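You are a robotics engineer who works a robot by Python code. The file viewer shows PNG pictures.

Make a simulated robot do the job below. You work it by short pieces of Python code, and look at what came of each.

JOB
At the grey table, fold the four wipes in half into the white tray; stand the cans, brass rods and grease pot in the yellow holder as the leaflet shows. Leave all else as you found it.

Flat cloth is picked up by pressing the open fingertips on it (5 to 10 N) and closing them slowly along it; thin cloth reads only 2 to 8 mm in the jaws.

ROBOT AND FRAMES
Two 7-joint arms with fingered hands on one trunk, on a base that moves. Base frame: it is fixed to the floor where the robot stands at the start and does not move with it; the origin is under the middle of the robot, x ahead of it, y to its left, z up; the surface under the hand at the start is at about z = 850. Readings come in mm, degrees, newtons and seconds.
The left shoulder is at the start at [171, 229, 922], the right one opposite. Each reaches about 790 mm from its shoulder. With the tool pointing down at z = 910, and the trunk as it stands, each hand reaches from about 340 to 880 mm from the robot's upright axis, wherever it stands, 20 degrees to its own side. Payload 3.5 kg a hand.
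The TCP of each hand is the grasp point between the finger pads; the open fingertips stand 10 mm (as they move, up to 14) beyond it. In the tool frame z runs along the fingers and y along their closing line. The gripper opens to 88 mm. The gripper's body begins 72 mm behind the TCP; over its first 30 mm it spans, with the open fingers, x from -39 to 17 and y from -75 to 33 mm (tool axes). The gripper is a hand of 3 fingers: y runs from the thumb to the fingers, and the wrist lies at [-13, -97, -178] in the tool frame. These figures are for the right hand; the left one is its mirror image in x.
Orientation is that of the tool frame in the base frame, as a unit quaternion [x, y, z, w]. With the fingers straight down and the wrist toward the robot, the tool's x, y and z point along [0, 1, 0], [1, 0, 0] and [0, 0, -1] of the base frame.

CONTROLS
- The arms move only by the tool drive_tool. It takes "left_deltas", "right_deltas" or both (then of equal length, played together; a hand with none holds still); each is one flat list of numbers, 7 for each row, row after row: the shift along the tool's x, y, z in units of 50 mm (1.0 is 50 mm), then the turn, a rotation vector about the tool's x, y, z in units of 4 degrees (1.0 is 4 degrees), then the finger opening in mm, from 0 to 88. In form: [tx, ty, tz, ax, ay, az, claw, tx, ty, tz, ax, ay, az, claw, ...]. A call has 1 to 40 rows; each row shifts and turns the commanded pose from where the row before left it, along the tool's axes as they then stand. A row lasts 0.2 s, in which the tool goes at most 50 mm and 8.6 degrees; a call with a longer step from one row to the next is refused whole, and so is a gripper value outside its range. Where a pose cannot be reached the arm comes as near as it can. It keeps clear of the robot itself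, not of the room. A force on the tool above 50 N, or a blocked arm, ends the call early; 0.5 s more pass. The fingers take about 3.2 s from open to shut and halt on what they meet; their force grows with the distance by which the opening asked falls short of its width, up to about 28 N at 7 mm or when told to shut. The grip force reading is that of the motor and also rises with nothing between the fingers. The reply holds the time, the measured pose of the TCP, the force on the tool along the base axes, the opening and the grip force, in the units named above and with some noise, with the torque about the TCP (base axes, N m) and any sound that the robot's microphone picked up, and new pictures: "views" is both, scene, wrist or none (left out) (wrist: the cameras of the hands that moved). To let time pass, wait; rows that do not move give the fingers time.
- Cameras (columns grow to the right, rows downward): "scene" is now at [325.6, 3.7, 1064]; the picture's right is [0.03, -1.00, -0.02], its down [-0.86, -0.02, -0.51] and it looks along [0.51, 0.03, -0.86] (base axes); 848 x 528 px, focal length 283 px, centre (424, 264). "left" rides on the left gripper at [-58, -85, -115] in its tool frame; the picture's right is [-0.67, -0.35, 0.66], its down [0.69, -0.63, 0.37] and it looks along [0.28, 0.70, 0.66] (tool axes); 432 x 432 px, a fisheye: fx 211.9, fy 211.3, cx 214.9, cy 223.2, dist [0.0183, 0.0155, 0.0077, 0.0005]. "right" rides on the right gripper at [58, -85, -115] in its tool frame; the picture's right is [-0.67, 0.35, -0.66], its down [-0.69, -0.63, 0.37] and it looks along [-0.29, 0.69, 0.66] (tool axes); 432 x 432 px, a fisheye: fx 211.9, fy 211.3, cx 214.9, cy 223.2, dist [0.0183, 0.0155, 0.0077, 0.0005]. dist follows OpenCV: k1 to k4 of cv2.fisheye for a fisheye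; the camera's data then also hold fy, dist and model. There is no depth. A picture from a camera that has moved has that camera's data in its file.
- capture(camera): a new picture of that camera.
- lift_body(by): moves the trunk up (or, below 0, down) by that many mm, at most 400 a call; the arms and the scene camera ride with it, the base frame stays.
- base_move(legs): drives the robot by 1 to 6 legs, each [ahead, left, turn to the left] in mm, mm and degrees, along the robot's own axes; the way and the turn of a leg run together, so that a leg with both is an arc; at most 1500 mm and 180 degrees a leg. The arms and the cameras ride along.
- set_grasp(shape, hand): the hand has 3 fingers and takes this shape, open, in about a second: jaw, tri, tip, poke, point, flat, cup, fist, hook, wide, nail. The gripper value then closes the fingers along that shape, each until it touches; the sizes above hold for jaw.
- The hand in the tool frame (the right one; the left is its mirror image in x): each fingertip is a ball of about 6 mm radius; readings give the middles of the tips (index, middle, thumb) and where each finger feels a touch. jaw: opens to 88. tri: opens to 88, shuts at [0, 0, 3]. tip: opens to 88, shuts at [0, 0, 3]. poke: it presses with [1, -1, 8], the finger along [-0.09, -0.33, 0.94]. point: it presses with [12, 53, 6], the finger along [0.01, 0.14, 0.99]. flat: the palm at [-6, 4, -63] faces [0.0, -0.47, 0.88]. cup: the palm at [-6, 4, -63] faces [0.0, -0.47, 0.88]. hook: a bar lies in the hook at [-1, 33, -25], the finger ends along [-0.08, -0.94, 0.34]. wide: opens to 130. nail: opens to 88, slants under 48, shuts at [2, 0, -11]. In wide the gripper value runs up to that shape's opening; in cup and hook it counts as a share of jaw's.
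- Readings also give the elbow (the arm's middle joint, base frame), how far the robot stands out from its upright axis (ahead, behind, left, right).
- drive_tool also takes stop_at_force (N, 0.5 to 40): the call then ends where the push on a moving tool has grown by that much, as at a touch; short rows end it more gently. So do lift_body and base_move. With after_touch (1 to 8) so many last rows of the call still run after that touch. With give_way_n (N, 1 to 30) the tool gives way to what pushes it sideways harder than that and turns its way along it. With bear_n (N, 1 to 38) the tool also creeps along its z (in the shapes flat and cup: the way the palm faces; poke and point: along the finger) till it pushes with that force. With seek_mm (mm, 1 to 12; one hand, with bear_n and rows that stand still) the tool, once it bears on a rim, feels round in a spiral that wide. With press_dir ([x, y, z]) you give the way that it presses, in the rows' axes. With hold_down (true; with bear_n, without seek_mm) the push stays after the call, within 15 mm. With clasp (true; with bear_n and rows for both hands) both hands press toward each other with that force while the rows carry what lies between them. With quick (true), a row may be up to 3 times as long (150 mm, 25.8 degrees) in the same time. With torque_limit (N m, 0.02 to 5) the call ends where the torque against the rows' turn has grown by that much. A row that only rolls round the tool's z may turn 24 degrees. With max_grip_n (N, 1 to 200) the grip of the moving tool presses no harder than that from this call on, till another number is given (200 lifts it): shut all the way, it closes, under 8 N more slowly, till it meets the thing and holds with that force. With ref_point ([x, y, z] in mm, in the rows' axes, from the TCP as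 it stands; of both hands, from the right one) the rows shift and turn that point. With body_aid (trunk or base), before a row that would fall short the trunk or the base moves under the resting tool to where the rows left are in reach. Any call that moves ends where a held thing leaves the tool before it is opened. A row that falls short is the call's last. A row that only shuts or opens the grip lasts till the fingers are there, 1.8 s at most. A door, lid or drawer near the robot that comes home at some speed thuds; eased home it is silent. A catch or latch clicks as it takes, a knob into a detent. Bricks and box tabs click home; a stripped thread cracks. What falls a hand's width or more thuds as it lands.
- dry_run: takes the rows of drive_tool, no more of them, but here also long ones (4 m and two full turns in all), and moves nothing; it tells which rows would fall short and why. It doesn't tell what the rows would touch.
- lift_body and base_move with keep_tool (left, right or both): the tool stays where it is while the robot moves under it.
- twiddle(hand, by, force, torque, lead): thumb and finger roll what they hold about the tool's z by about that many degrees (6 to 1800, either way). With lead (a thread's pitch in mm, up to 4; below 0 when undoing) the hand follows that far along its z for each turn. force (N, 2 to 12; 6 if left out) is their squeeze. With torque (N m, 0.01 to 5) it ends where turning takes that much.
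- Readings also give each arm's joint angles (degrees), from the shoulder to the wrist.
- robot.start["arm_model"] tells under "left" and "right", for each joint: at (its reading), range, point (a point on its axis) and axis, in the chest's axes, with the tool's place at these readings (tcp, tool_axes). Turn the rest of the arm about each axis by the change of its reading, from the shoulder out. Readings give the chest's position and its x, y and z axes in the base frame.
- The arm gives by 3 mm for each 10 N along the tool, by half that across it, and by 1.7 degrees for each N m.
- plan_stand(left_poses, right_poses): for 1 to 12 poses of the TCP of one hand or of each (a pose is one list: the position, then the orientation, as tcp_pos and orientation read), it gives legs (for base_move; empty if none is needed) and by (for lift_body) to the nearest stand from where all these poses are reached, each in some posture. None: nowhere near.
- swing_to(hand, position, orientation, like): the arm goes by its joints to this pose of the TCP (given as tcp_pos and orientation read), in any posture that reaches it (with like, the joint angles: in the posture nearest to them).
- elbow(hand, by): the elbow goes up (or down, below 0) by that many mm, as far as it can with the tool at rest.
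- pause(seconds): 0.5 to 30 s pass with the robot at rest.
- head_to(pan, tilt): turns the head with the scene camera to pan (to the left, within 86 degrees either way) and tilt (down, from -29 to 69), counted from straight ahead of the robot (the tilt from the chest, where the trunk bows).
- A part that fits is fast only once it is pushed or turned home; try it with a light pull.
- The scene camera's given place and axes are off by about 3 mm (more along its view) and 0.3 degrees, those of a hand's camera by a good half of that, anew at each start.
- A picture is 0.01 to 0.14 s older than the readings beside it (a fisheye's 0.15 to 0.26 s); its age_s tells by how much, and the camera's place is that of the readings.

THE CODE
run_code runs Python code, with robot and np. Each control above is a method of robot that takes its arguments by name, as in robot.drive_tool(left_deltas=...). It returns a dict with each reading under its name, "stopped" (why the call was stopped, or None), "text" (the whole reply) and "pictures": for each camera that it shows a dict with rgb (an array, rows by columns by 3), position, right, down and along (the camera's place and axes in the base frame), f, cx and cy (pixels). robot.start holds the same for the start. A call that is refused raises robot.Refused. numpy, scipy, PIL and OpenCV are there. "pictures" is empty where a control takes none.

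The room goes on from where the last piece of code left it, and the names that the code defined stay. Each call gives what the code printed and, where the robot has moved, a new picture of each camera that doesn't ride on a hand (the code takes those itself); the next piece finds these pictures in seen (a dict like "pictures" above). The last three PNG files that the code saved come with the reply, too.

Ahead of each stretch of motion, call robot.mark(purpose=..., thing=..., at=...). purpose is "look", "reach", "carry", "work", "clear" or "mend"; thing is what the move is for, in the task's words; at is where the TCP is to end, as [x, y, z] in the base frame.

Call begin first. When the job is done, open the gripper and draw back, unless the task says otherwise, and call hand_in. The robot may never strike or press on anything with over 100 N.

Request:
begin()

```text
The code runs in /workdir/runs/start0.
clock: 0.0
left_tcp_pos: [494.1, 265.9, 1119.9]
left_orientation: [0.706, 0.708, -0.001, 0.0]
left_contact_force: [0.0, 0.0, 0.0]
left_torque: [0.0, 0.0, 0.0]
left_opening: 87.6
left_finger_force: 0.0
left_shape: jaw
left_fingertips: [[-5.0, 48.3, 2.4], [8.9, 50.6, 3.7], [-0.5, -50.2, 0.5]]
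left_joint angles: [160.0, 85.2, -66.9, 94.5, 161.0, -148.4, 106.7]
left_elbow: [301.0, 447.0, 1087.0]
right_tcp_pos: [468.7, -146.9, 1071.9]
right_orientation: [0.708, 0.706, 0.0, 0.0]
right_contact_force: [0.0, 0.0, 0.0]
right_torque: [0.0, 0.0, 0.0]
right_opening: 87.6
right_finger_force: 0.0
right_shape: jaw
right_fingertips: [[5.3, 49.1, 2.3], [-8.8, 49.9, 3.2], [-0.4, -50.0, 1.3]]
right_joint angles: [162.7, 75.3, -71.2, 108.6, -124.2, 134.5, -159.6]
right_elbow: [324.0, -407.0, 1113.0]
trunk travel left (down, up): [-20.0, 434.0]
robot x, y, heading: [1.0, -0.0, -0.2]
stands out: [560.0, 250.0, 520.0, 470.0]
chest position: [117.1, 0.3, 909.6]
chest axes: [[0.8793, -0.0002, -0.4763], [0.0, 1.0, -0.0003], [0.4763, 0.0003, 0.8793]]
head pan, tilt: [2.2, 31.2]
at 0 s; pictures: scene
```

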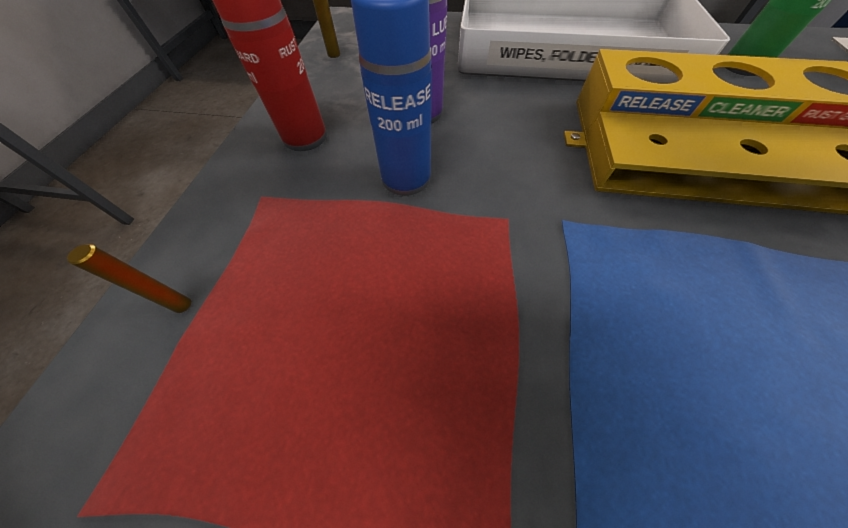

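```python
import json
from PIL import Image
print({k:v for k,v in robot.start.items() if k not in('pictures','text')})
def save(p,name,scale=1):
    im=Image.fromarray(p['rgb'])
    if scale!=1: im=im.resize((im.width*scale,im.height*scale),Image.LANCZOS)
    im.save(name)
pics={}
for c in ['scene','left','right']:
    r=robot.capture(camera=c)
    p=r['pictures'][c]
    pics[c+'0']=p
    print(c,{k:v for k,v in p.items() if k!='rgb'})
    save(p,c+'0.png',2)
```

```text
{'stopped': None, 'clock': 0.0, 'left_tcp_pos': [494.1, 265.9, 1119.9], 'left_orientation': [0.706, 0.708, -0.001, 0.0], 'left_contact_force': [0.0, 0.0, 0.0], 'left_torque': [0.0, 0.0, 0.0], 'left_opening': 87.6, 'left_finger_force': 0.0, 'left_shape': 'jaw', 'left_fingertips': [[-5.0, 48.3, 2.4], [8.9, 50.6, 3.7], [-0.5, -50.2, 0.5]], 'left_joint angles': [160.0, 85.2, -66.9, 94.5, 161.0, -148.4, 106.7], 'left_elbow': [301.0, 447.0, 1087.0], 'right_tcp_pos': [468.7, -146.9, 1071.9], 'right_orientation': [0.708, 0.706, 0.0, 0.0], 'right_contact_force': [0.0, 0.0, 0.0], 'right_torque': [0.0, 0.0, 0.0], 'right_opening': 87.6, 'right_finger_force': 0.0, 'right_shape': 'jaw', 'right_fingertips': [[5.3, 49.1, 2.3], [-8.8, 49.9, 3.2], [-0.4, -50.0, 1.3]], 'right_joint angles': [162.7, 75.3, -71.2, 108.6, -124.2, 134.5, -159.6], 'right_elbow': [324.0, -407.0, 1113.0], 'trunk travel left (down, up)': [-20.0, 434.0], 'robot x, y, heading': [1.0, -0.0, -0.2], 'stands out': [560.0, 250.0, 520.0, 470.0], 'chest position': [117.1, 0.3, 909.6], 'chest axes': [[0.8793, -0.0002, -0.4763], [0.0, 1.0, -0.0003], [0.4763, 0.0003, 0.8793]], 'head pan, tilt': [2.2, 31.2], 'arm_model': {'left': {'at': [160.05, 85.23, -66.92, 94.48, 161.04, -148.36, 106.72], 'range': [[-66.0, 170.0], [-23.0, 147.0], [-147.0, 147.0], [2.0, 144.0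], [-164.0, 164.0], [-164.0, 164.0], [-172.0, 172.0]], 'point': [[35.1, 172.7, -0.4], [41.7, 228.7, 36.6], [52.9, 299.3, 91.8], [76.8, 446.7, 243.4], [71.9, 407.0, 330.6], [54.3, 277.8, 474.7], [104.4, 277.8, 452.1]], 'axis': [[0.0016, -0.9553, -0.2958], [-0.9416, -0.1011, 0.3212], [-0.1244, -0.782, -0.6107], [0.9889, -0.1481, -0.0118], [0.0907, 0.6646, -0.7416], [-0.7976, 0.2477, -0.55], [-0.9112, 0.0, 0.412]], 'slides': [False, False, False, False, False, False, False], 'tcp': [224.6, 265.1, 365.2], 'tool_axes': [[-0.0007, 1.0, -0.0016], [0.8774, 0.0014, 0.4798], [0.4797, -0.0011, -0.8774]]}, 'right': {'at': [162.68, 75.33, -71.18, 108.57, -124.19, 134.52, -159.62], 'range': [[-66.0, 170.0], [-23.0, 147.0], [-147.0, 147.0], [2.0, 144.0], [-164.0, 164.0], [-164.0, 164.0], [-172.0, 172.0]], 'point': [[35.2, -173.3, -0.5], [40.9, -229.2, 36.7], [54.8, -289.1, 102.9], [85.1, -407.6, 277.0], [77.9, -336.2, 340.7], [55.1, -160.3, 420.1], [105.3, -160.3, 397.4]], 'axis': [[-0.0013, -0.9554, 0.2952], [0.9561, -0.0878, -0.2797], [0.1536, -0.6627, 0.733], [-0.9855, -0.1568, 0.0648], [-0.1172, 0.9052, 0.4085], [0.333, 0.812, -0.4794], [0.9114, -0.0007, -0.4115]], 'slides': [False, False, False, False, False, False, False], 'tcp': [225.5, -147.7, 310.6], 'tool_axes': [[0.0015, 1.0, 0.0016], [0.8771, -0.0021, 0.4802], [0.4802, 0.0006, -0.8771]]}}}
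scene {'position': array([ 325.6,    3.7, 1064. ]), 'right': array([ 0.0335, -0.9993, -0.0178]), 'down': array([-0.8625, -0.0199, -0.5057]), 'along': array([ 0.505 ,  0.0323, -0.8625]), 'f': 283.1, 'cx': 424.0, 'cy': 264.0, 'age_s': 0.036}
left {'position': array([ 409.5,  208. , 1235.4]), 'right': array([-0.3471, -0.6721, -0.6541]), 'down': array([-0.6319,  0.683 , -0.3664]), 'along': array([ 0.693 ,  0.2861, -0.6618]), 'f': 211.9, 'cx': 214.9, 'cy': 223.2, 'fy': 211.3, 'dist': array([0.0183, 0.0155, 0.0077, 0.0005]), 'model': 'fisheye', 'age_s': 0.182}
right {'position': array([ 383.7,  -88.8, 1188.2]), 'right': array([ 0.3485, -0.6701,  0.6554]), 'down': array([-0.63  , -0.6853, -0.3655]), 'along': array([ 0.6939, -0.2855, -0.6609]), 'f': 211.9, 'cx': 214.9, 'cy': 223.2, 'fy': 211.3, 'dist': array([0.0183, 0.0155, 0.0077, 0.0005]), 'model': 'fisheye', 'age_s': 0.227}
at 0 s; pictures: scene0.png, left0.png, right0.png
```

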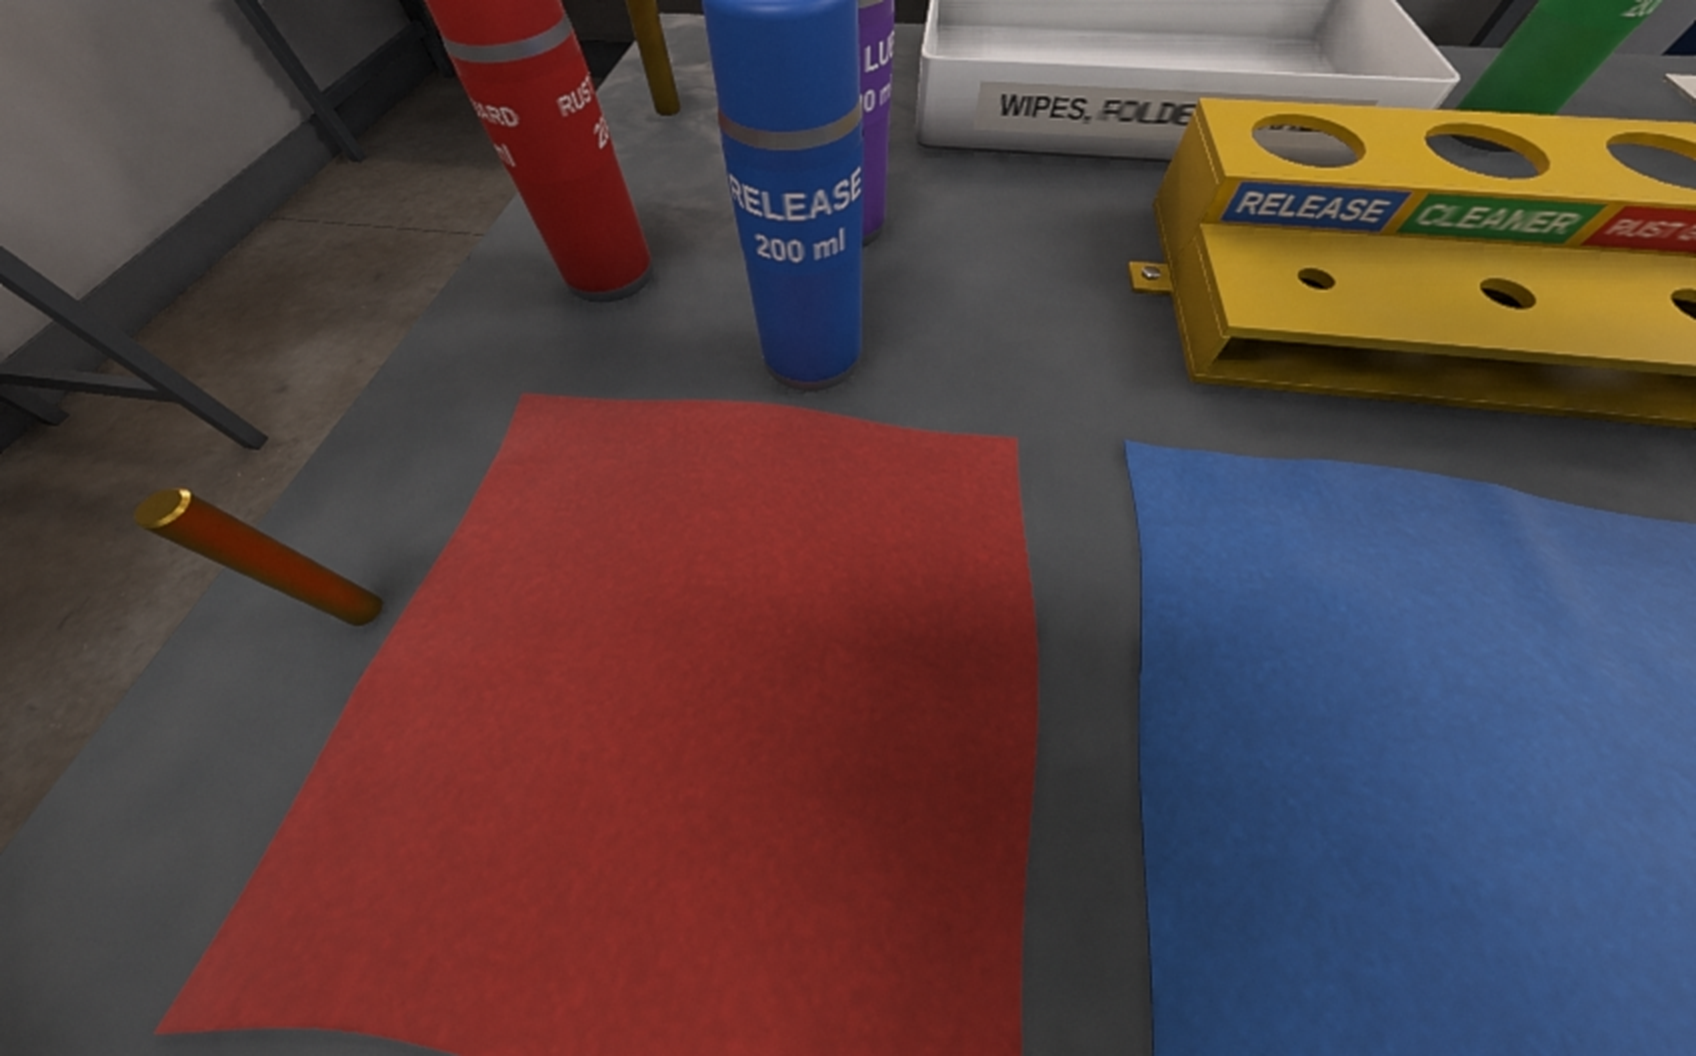

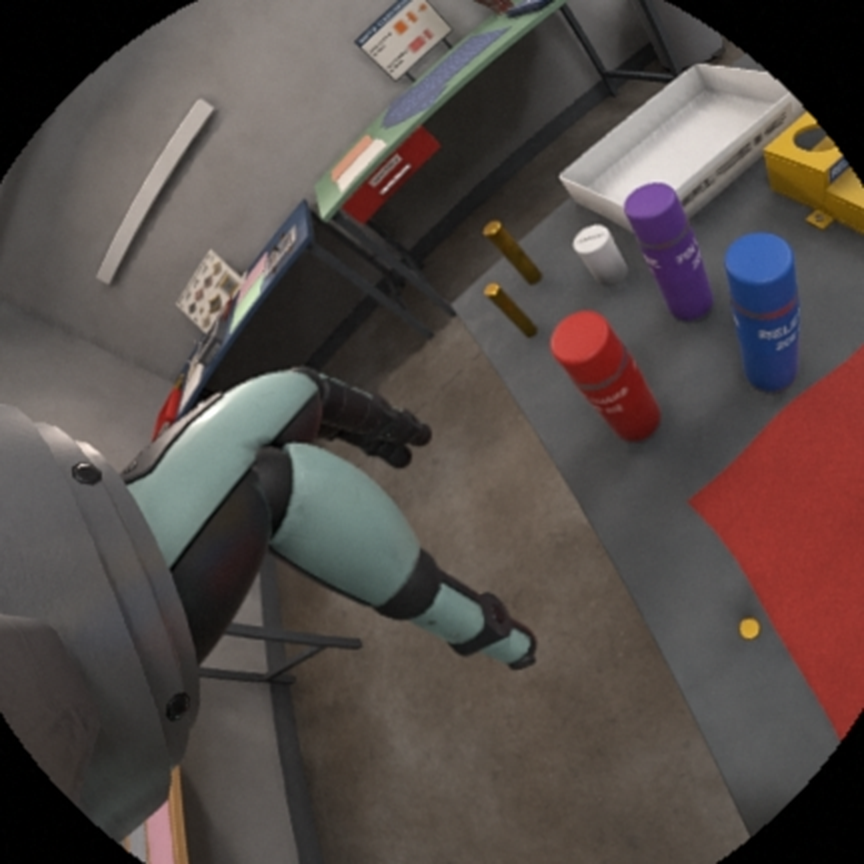

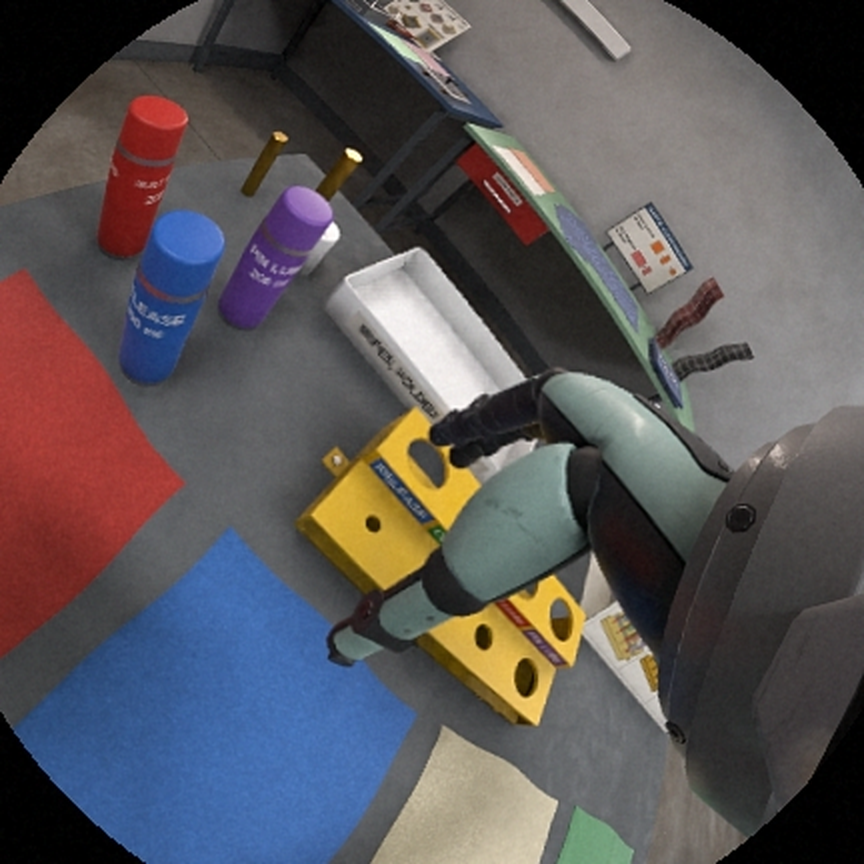

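```python
def brief(r,keys=None):
    for k,v in r.items():
        if k in('pictures','text','arm_model'): continue
        if keys and not any(s in k for s in keys): continue
        print(k,':',v)
robot.mark(purpose="look",thing="grey table, leaflet",at=[469,-147,1322])
r=robot.lift_body(by=250)
brief(r)
r=robot.capture(camera='scene'); pics['s1']=r['pictures']['scene']; save(pics['s1'],'s1.png',2)
print({k:v for k,v in pics['s1'].items() if k!='rgb'})
```

```text
stopped : None
clock : 3.6
left_tcp_pos : [495.5, 266.1, 1368.8]
left_orientation : [0.707, 0.707, -0.002, 0.001]
left_contact_force : [-1.6, -0.1, 1.2]
left_torque : [0.1, -0.15, 0.1]
left_opening : 87.6
left_finger_force : 0.1
left_shape : jaw
left_fingertips : [[-5.0, 48.3, 2.4], [8.9, 50.6, 3.7], [-0.5, -50.2, 0.5]]
left_joint angles : [124.3, 75.8, -71.6, 84.5, 134.3, -115.9, 76.6]
left_elbow : [216.0, 431.0, 1383.0]
right_tcp_pos : [470.4, -146.8, 1320.6]
right_orientation : [0.707, 0.707, -0.003, -0.001]
right_contact_force : [-0.9, -0.4, -1.2]
right_torque : [0.22, -0.21, -0.15]
right_opening : 87.6
right_finger_force : 0.0
right_shape : jaw
right_fingertips : [[5.3, 49.1, 2.3], [-8.8, 49.9, 3.2], [-0.4, -50.0, 1.3]]
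right_joint angles : [131.1, 67.7, -81.5, 98.8, -115.7, 106.2, -153.6]
right_elbow : [230.0, -393.0, 1408.0]
trunk travel left (down, up) : [-270.0, 184.0]
robot x, y, heading : [1.0, -0.0, -0.2]
stands out : [560.0, 230.0, 500.0, 460.0]
chest position : [1.4, 0.6, 1195.0]
chest axes : [[0.9956, -0.0001, -0.094], [0.0, 1.0, -0.0005], [0.094, 0.0005, 0.9956]]
head pan, tilt : [2.2, 31.2]
{'position': array([ 132.9,    4.1, 1418.7]), 'right': array([ 0.038 , -0.9993, -0.0031]), 'down': array([-0.5957, -0.0202, -0.803 ]), 'along': array([ 0.8023,  0.0323, -0.596 ]), 'f': 283.1, 'cx': 424.0, 'cy': 264.0, 'age_s': 0.025}
at 4 s; pictures: scene, s1.png
```

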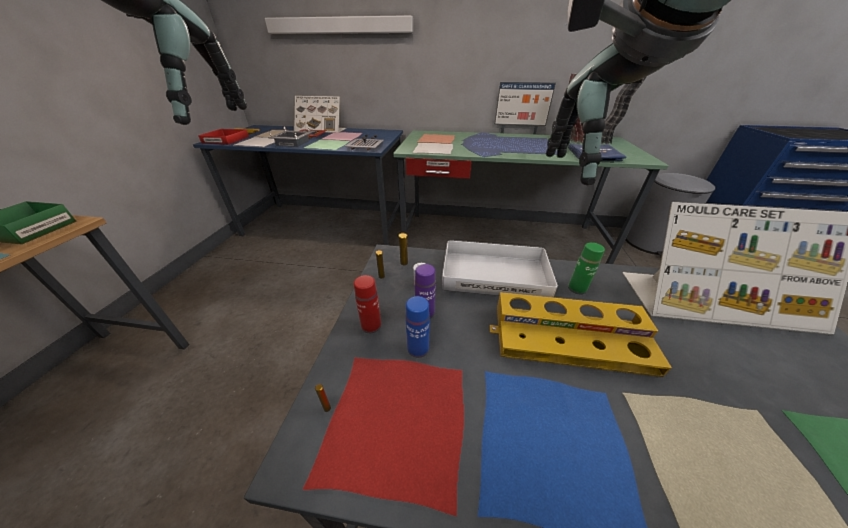

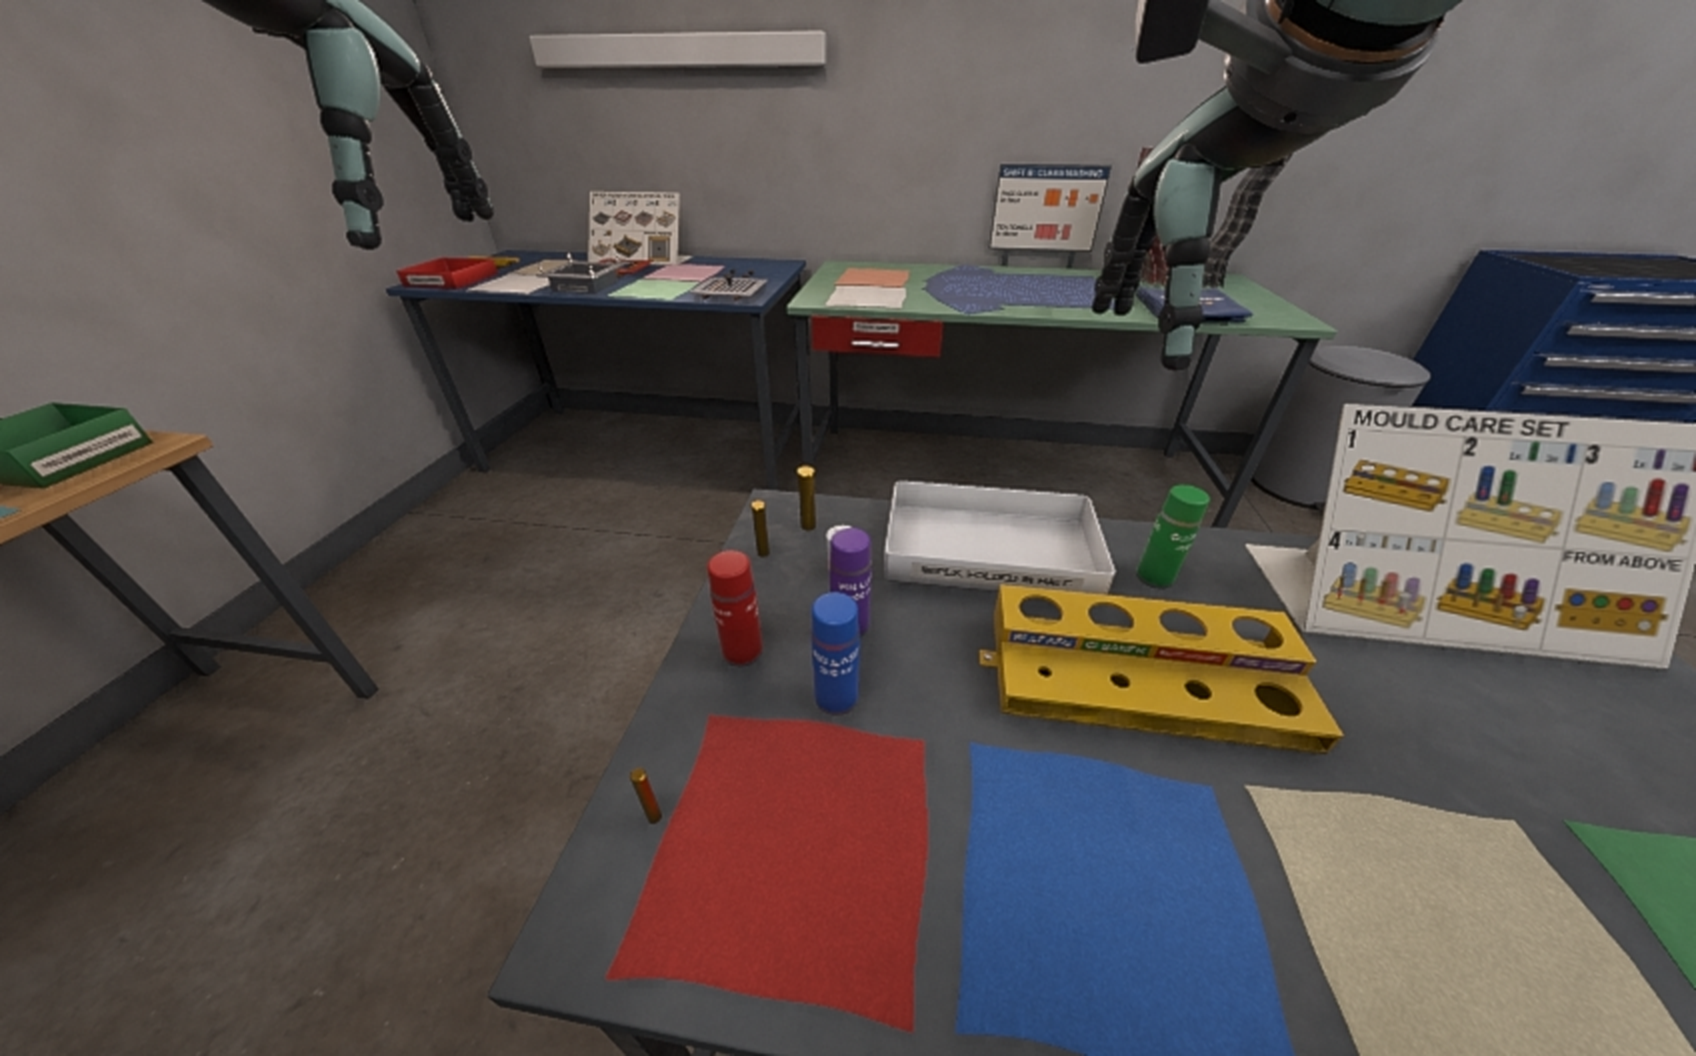

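```python
robot.mark(purpose="look",thing="leaflet and wipes",at=[470,-147,1321])
r=robot.head_to(pan=-40,tilt=42)
pics['s2']=r['pictures']['scene']; save(pics['s2'],'s2.png',2)
print({k:v for k,v in pics['s2'].items() if k!='rgb'})
```

```text
{'position': array([ 104.8,  -53.2, 1405. ]), 'right': array([-0.6382, -0.7675,  0.0601]), 'down': array([-0.5801,  0.4282, -0.6929]), 'along': array([ 0.5061, -0.4771, -0.7185]), 'f': 283.1, 'cx': 424.0, 'cy': 264.0, 'age_s': 0.041}
at 5 s; pictures: scene, s2.png
```

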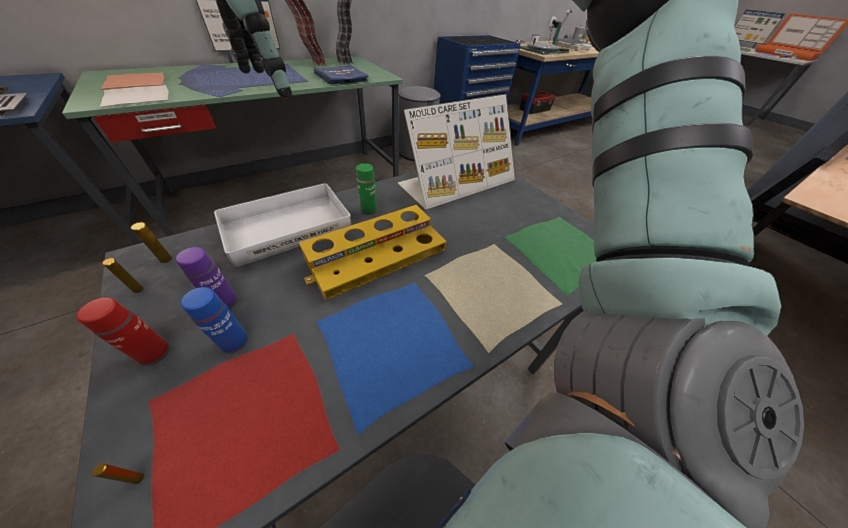

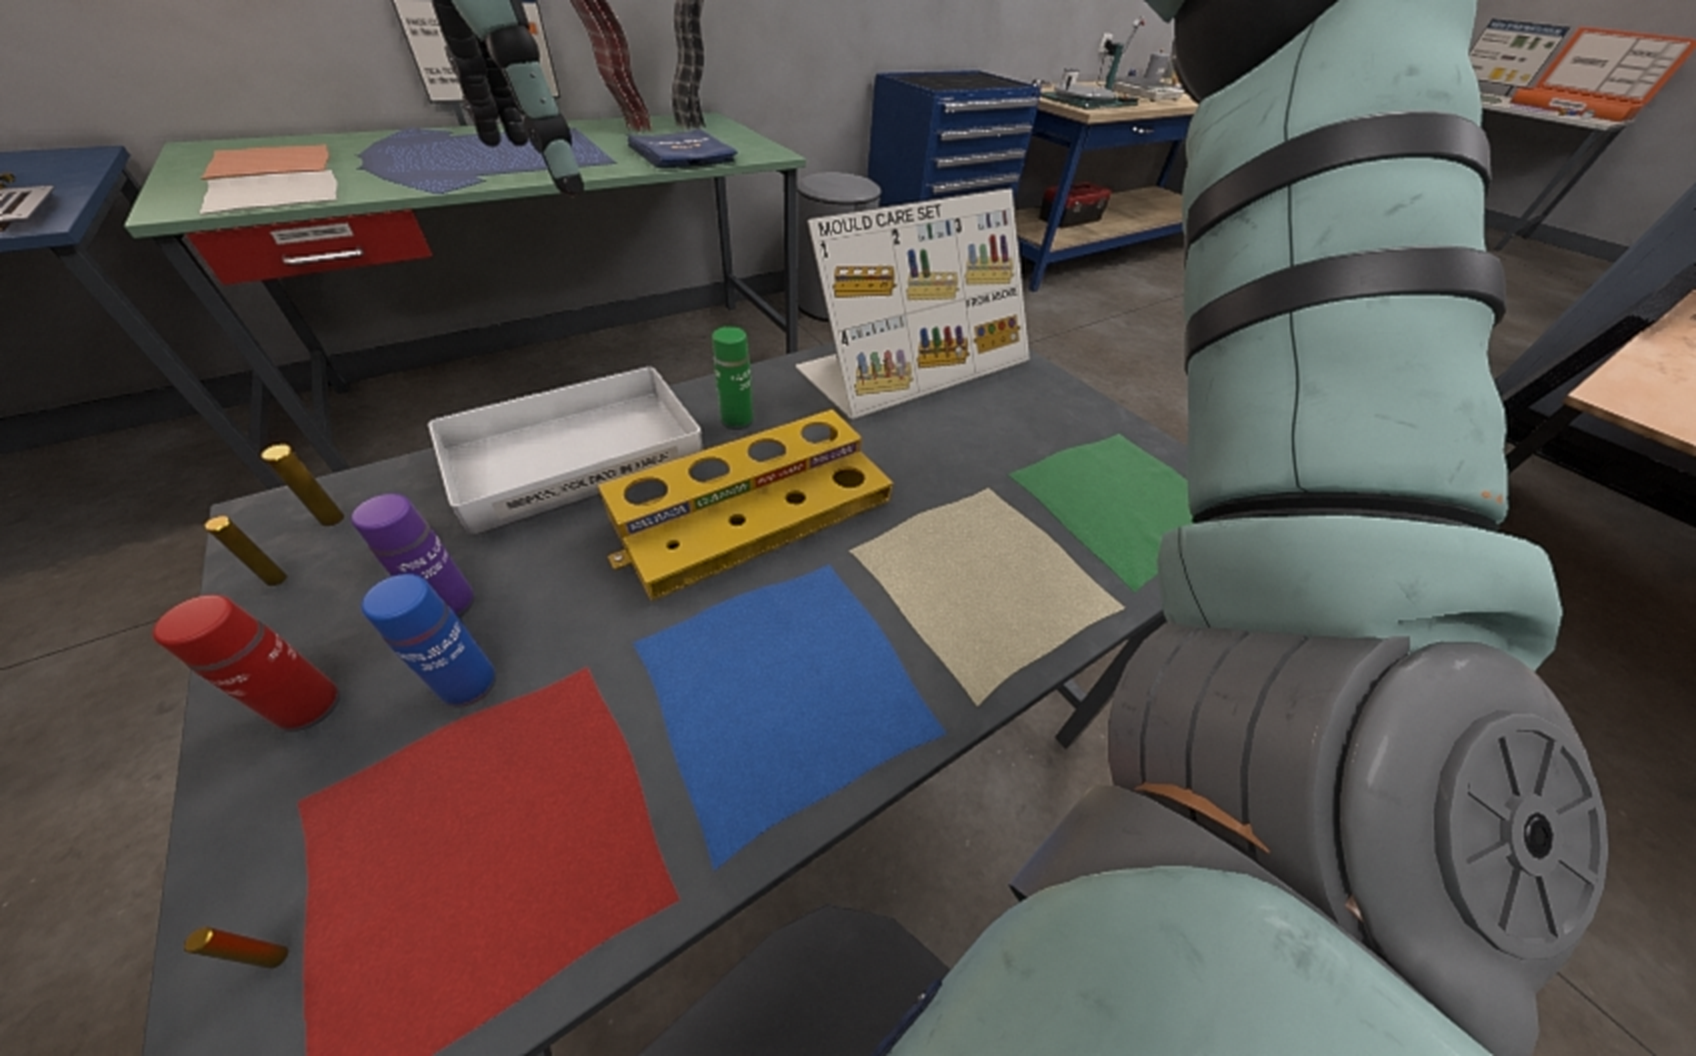

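```python
import cv2
from scipy.spatial.transform import Rotation as Rot, Slerp
def crop(p,box,name,s=6):
    im=Image.fromarray(p['rgb']).crop(box); im=im.resize((im.width*s,im.height*s),Image.BICUBIC); im.save(name)
def ray(p,u,v):
    if p.get('model')=='fisheye':
        K=np.array([[p['f'],0,p['cx']],[0,p['fy'],p['cy']],[0,0,1.]])
        x=(u-p['cx'])/p['f']; y=(v-p['cy'])/p['fy']; td=np.hypot(x,y); th=td; k=p['dist']
        for _ in range(30):
            f=th*(1+k[0]*th**2+k[1]*th**4+k[2]*th**6+k[3]*th**8)-td
            df=1+3*k[0]*th**2+5*k[1]*th**4+7*k[2]*th**6+9*k[3]*th**8
            th-=f/df
        s=np.sin(th)/max(td,1e-9)
        d=np.array(p['right'])*x*s+np.array(p['down'])*y*s+np.array(p['along'])*np.cos(th)
    else:
        d=np.array(p['right'])*(u-p['cx'])/p['f']+np.array(p['down'])*(v-p['cy'])/p['f']+np.array(p['along'])
    return np.array(p['position'],float),d/np.linalg.norm(d)
def onz(p,u,v,z=850):
    o,d=ray(p,u,v); return o+d*(z-o[2])/d[2]
def proj(p,P):
    P=np.asarray(P,float); D=P-np.array(p['position'])
    x=D@np.array(p['right']); y=D@np.array(p['down']); z=D@np.array(p['along'])
    if p.get('model')=='fisheye':
        r=np.hypot(x,y); th=np.arctan2(r,z); k=p['dist']
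        td=th*(1+k[0]*th**2+k[1]*th**4+k[2]*th**6+k[3]*th**8)
        s=td/np.maximum(r,1e-9)
        return np.stack([p['cx']+p['f']*x*s,p['cy']+p['fy']*y*s],-1)
    z=np.where(z>1,z,1e-3)
    return np.stack([p['cx']+p['f']*x/z,p['cy']+p['f']*y/z],-1)
def tri(obs):
    A=np.zeros((3,3)); b=np.zeros(3)
    for p,u,v in obs:
        o,d=ray(p,u,v); M=np.eye(3)-np.outer(d,d); A+=M; b+=M@o
    X=np.linalg.solve(A,b)
    return X,[np.round(proj(p,X)-[u,v],1) for p,u,v in obs]
def ortho(p,name,xr=(200,1000),yr=(-1100,350),z=850,s=1.0,grid=100,marks=()):
    H=int((xr[1]-xr[0])*s); W=int((yr[1]-yr[0])*s)
    X=xr[1]-(np.arange(H))/s; Y=yr[1]-(np.arange(W))/s
    P=np.stack([np.repeat(X[:,None],W,1),np.repeat(Y[None],H,0),np.full((H,W),z)],-1)
    uv=proj(p,P).astype(np.float32)
    im=cv2.remap(p['rgb'],uv[...,0],uv[...,1],cv2.INTER_CUBIC)
    im=np.ascontiguousarray(im)
    if grid:
        ov=im.copy()
        for x in range(int(np.ceil(xr[0]/grid)*grid),int(xr[1]),grid):
            r_=int(round((xr[1]-x)*s)); cv2.line(ov,(0,r_),(W,r_),(255,255,255),1)
        for y in range(int(np.ceil(yr[0]/grid)*grid),int(yr[1]),grid):
            c=int(round((yr[1]-y)*s)); cv2.line(ov,(c,0),(c,H),(255,255,255),1)
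        im=cv2.addWeighted(im,0.75,ov,0.25,0)
        for x in range(int(np.ceil(xr[0]/grid)*grid),int(xr[1]),grid):
            r_=int(round((xr[1]-x)*s)); cv2.putText(im,str(x),(2,r_-2),0,0.45,(0,255,255),1)
        for y in range(int(np.ceil(yr[0]/grid)*grid),int(yr[1]),grid):
            c=int(round((yr[1]-y)*s)); cv2.putText(im,str(y),(c+2,12),0,0.45,(0,255,255),1)
    for m in marks:
        c=(int(round((yr[1]-m[1])*s)),int(round((xr[1]-m[0])*s)))
        cv2.drawMarker(im,c,(255,0,255),cv2.MARKER_CROSS,10,1)
        if len(m)>2: cv2.circle(im,c,int(round(m[2]*s)),(255,0,255),1)
    if name: Image.fromarray(im).save(name)
    return im
crop(pics['s1'],(645,195,848,340),'leaf.png',8)
ortho(pics['s1'],'o1.png'); ortho(pics['s2'],'o2.png')
```

```text
at 5 s; pictures: leaf.png, o1.png, o2.png
```

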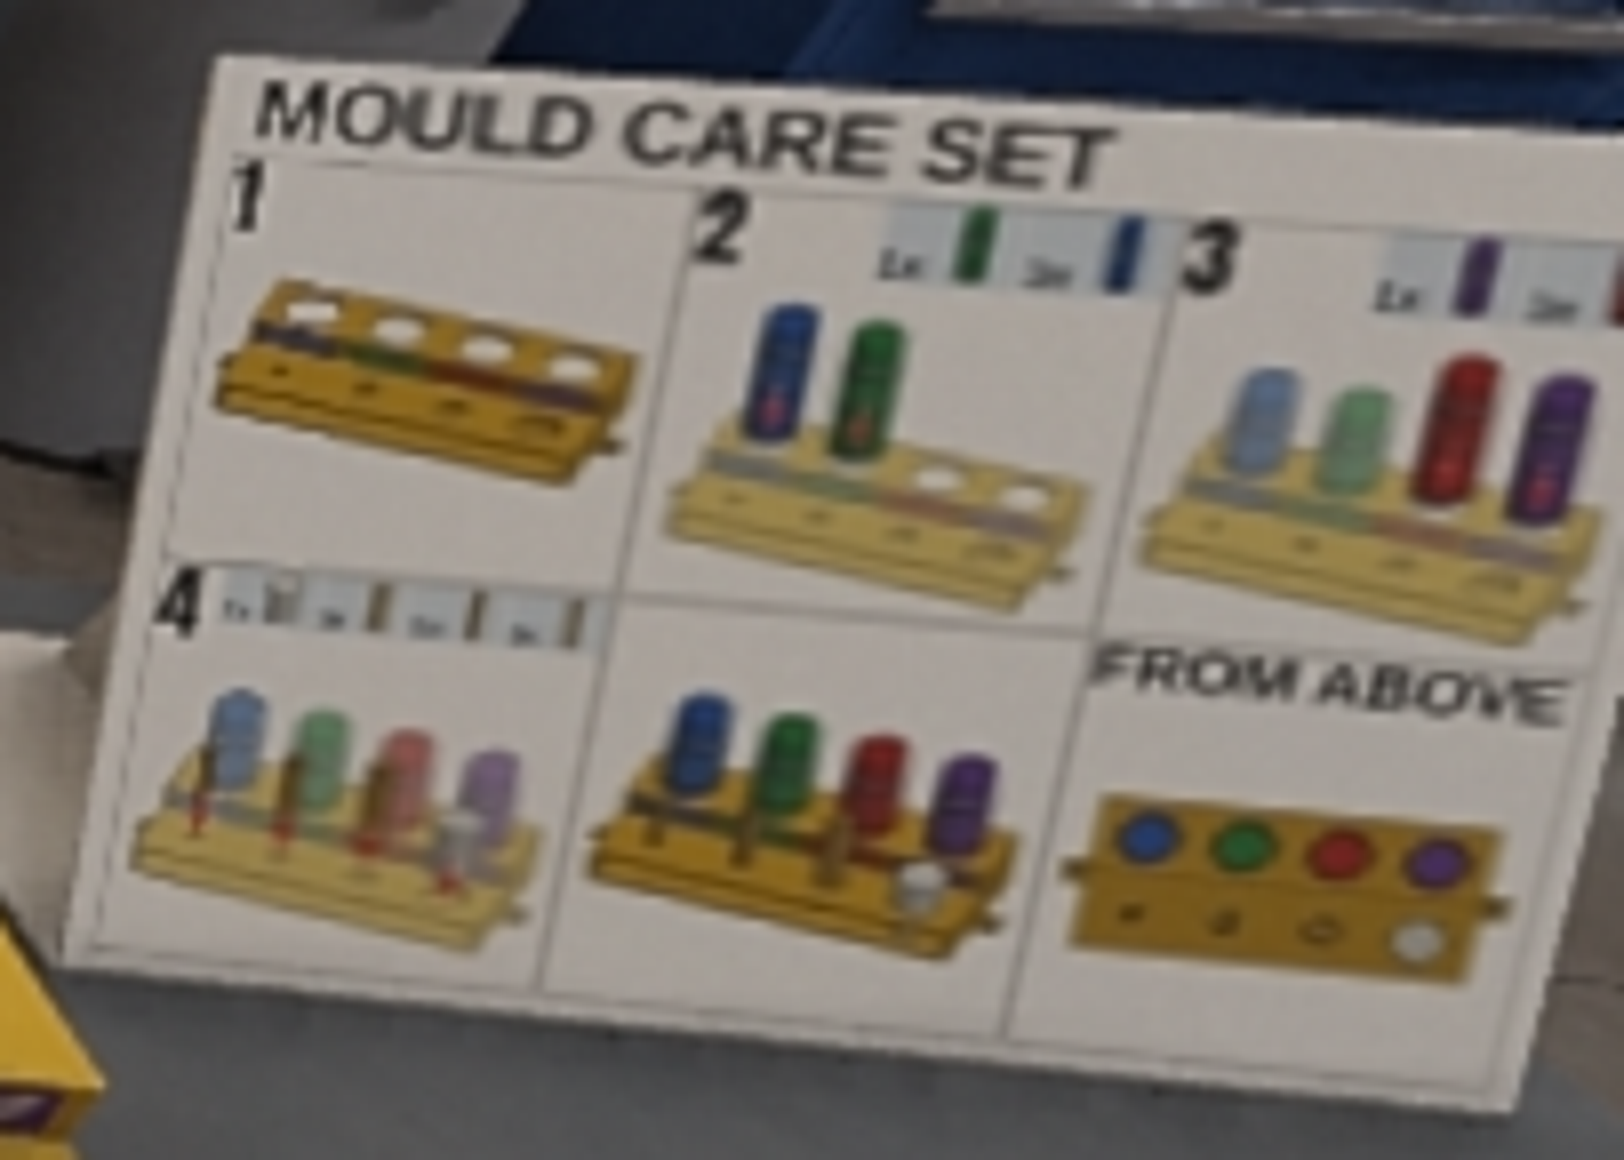

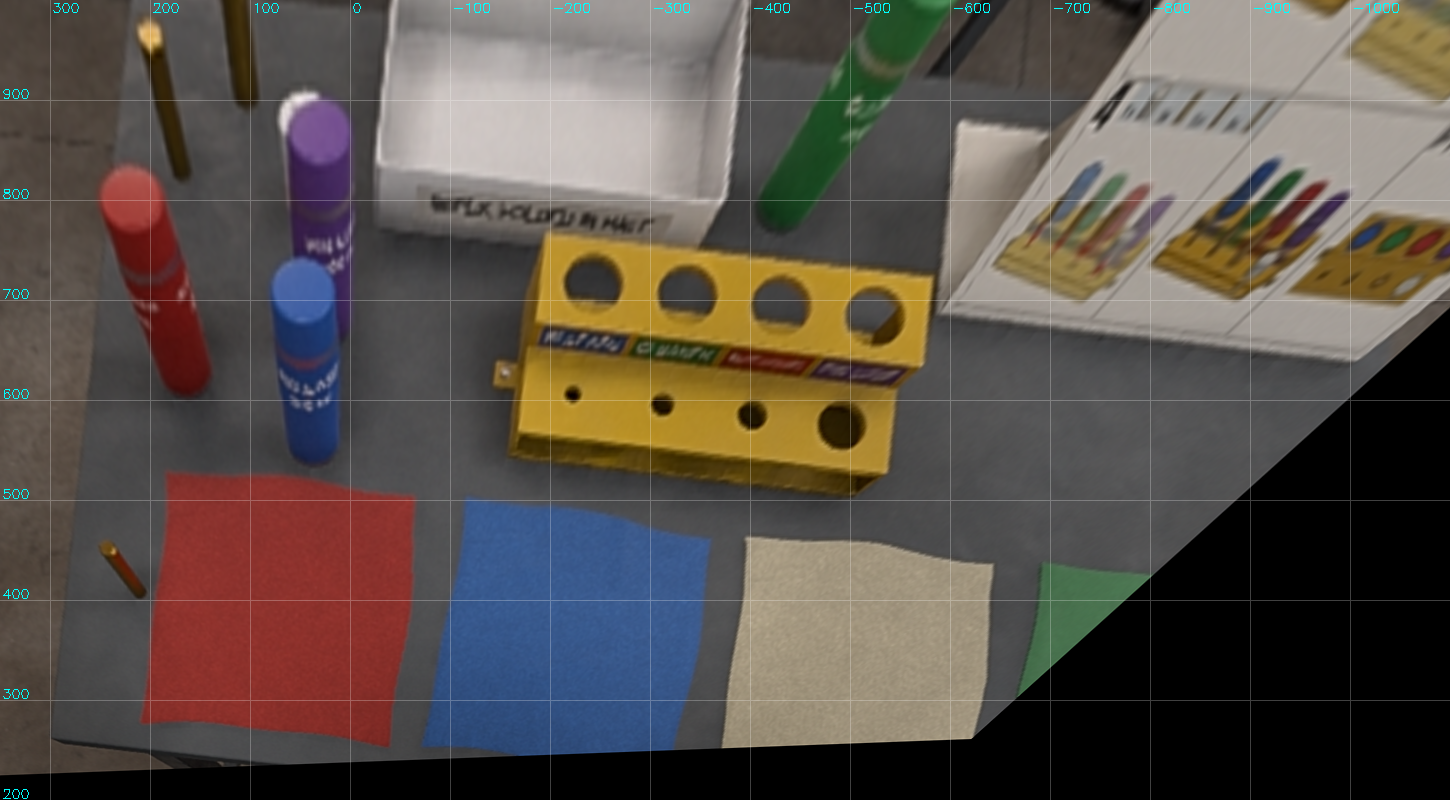

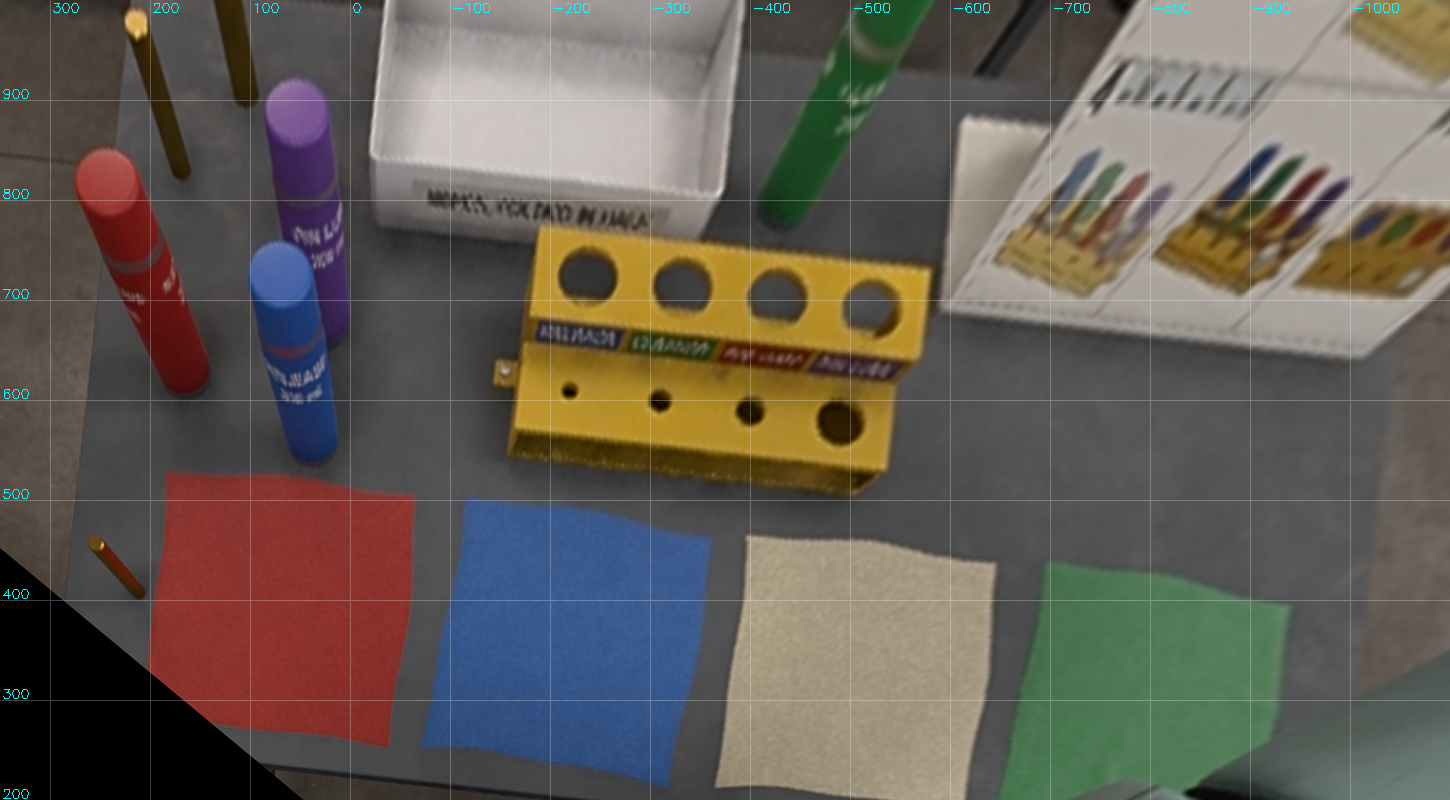

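```python
def cropg(p,box,name,s=8,step=10,pts=(),lines=()):
    x0,y0,x1,y1=box
    M=np.array([[s,0,-x0*s],[0,s,-y0*s]],float)
    im=cv2.warpAffine(p['rgb'],M,((x1-x0)*s,(y1-y0)*s),flags=cv2.INTER_CUBIC)
    im=np.ascontiguousarray(im)
    if step:
      for u in range(int(np.ceil(x0/step)*step),x1,step):
        cv2.line(im,((u-x0)*s,0),((u-x0)*s,8),(0,255,255),1); cv2.putText(im,str(u),((u-x0)*s-12,22),0,0.4,(0,255,255),1)
      for v in range(int(np.ceil(y0/step)*step),y1,step):
        cv2.line(im,(0,(v-y0)*s),(8,(v-y0)*s),(0,255,255),1); cv2.putText(im,str(v),(10,(v-y0)*s+4),0,0.4,(0,255,255),1)
    for P in pts:
        u,v=proj(p,P); cv2.drawMarker(im,(int(round((u-x0)*s)),int(round((v-y0)*s))),(255,0,255),cv2.MARKER_CROSS,12,1)
    for L in lines:
        uv=(proj(p,np.array(L))-[x0,y0])*s
        cv2.polylines(im,[np.round(uv).astype(np.int32)],False,(255,0,255),1,cv2.LINE_AA)
    if name: Image.fromarray(im).save(name)
    return im
cropg(pics['s1'],(430,230,690,390),'a.png',6)
cropg(pics['s2'],(200,150,460,310),'b.png',6)
cropg(pics['scene0'],(440,0,848,230),'c.png',4,20)
```

```text
at 5 s; pictures: a.png, b.png, c.png
```

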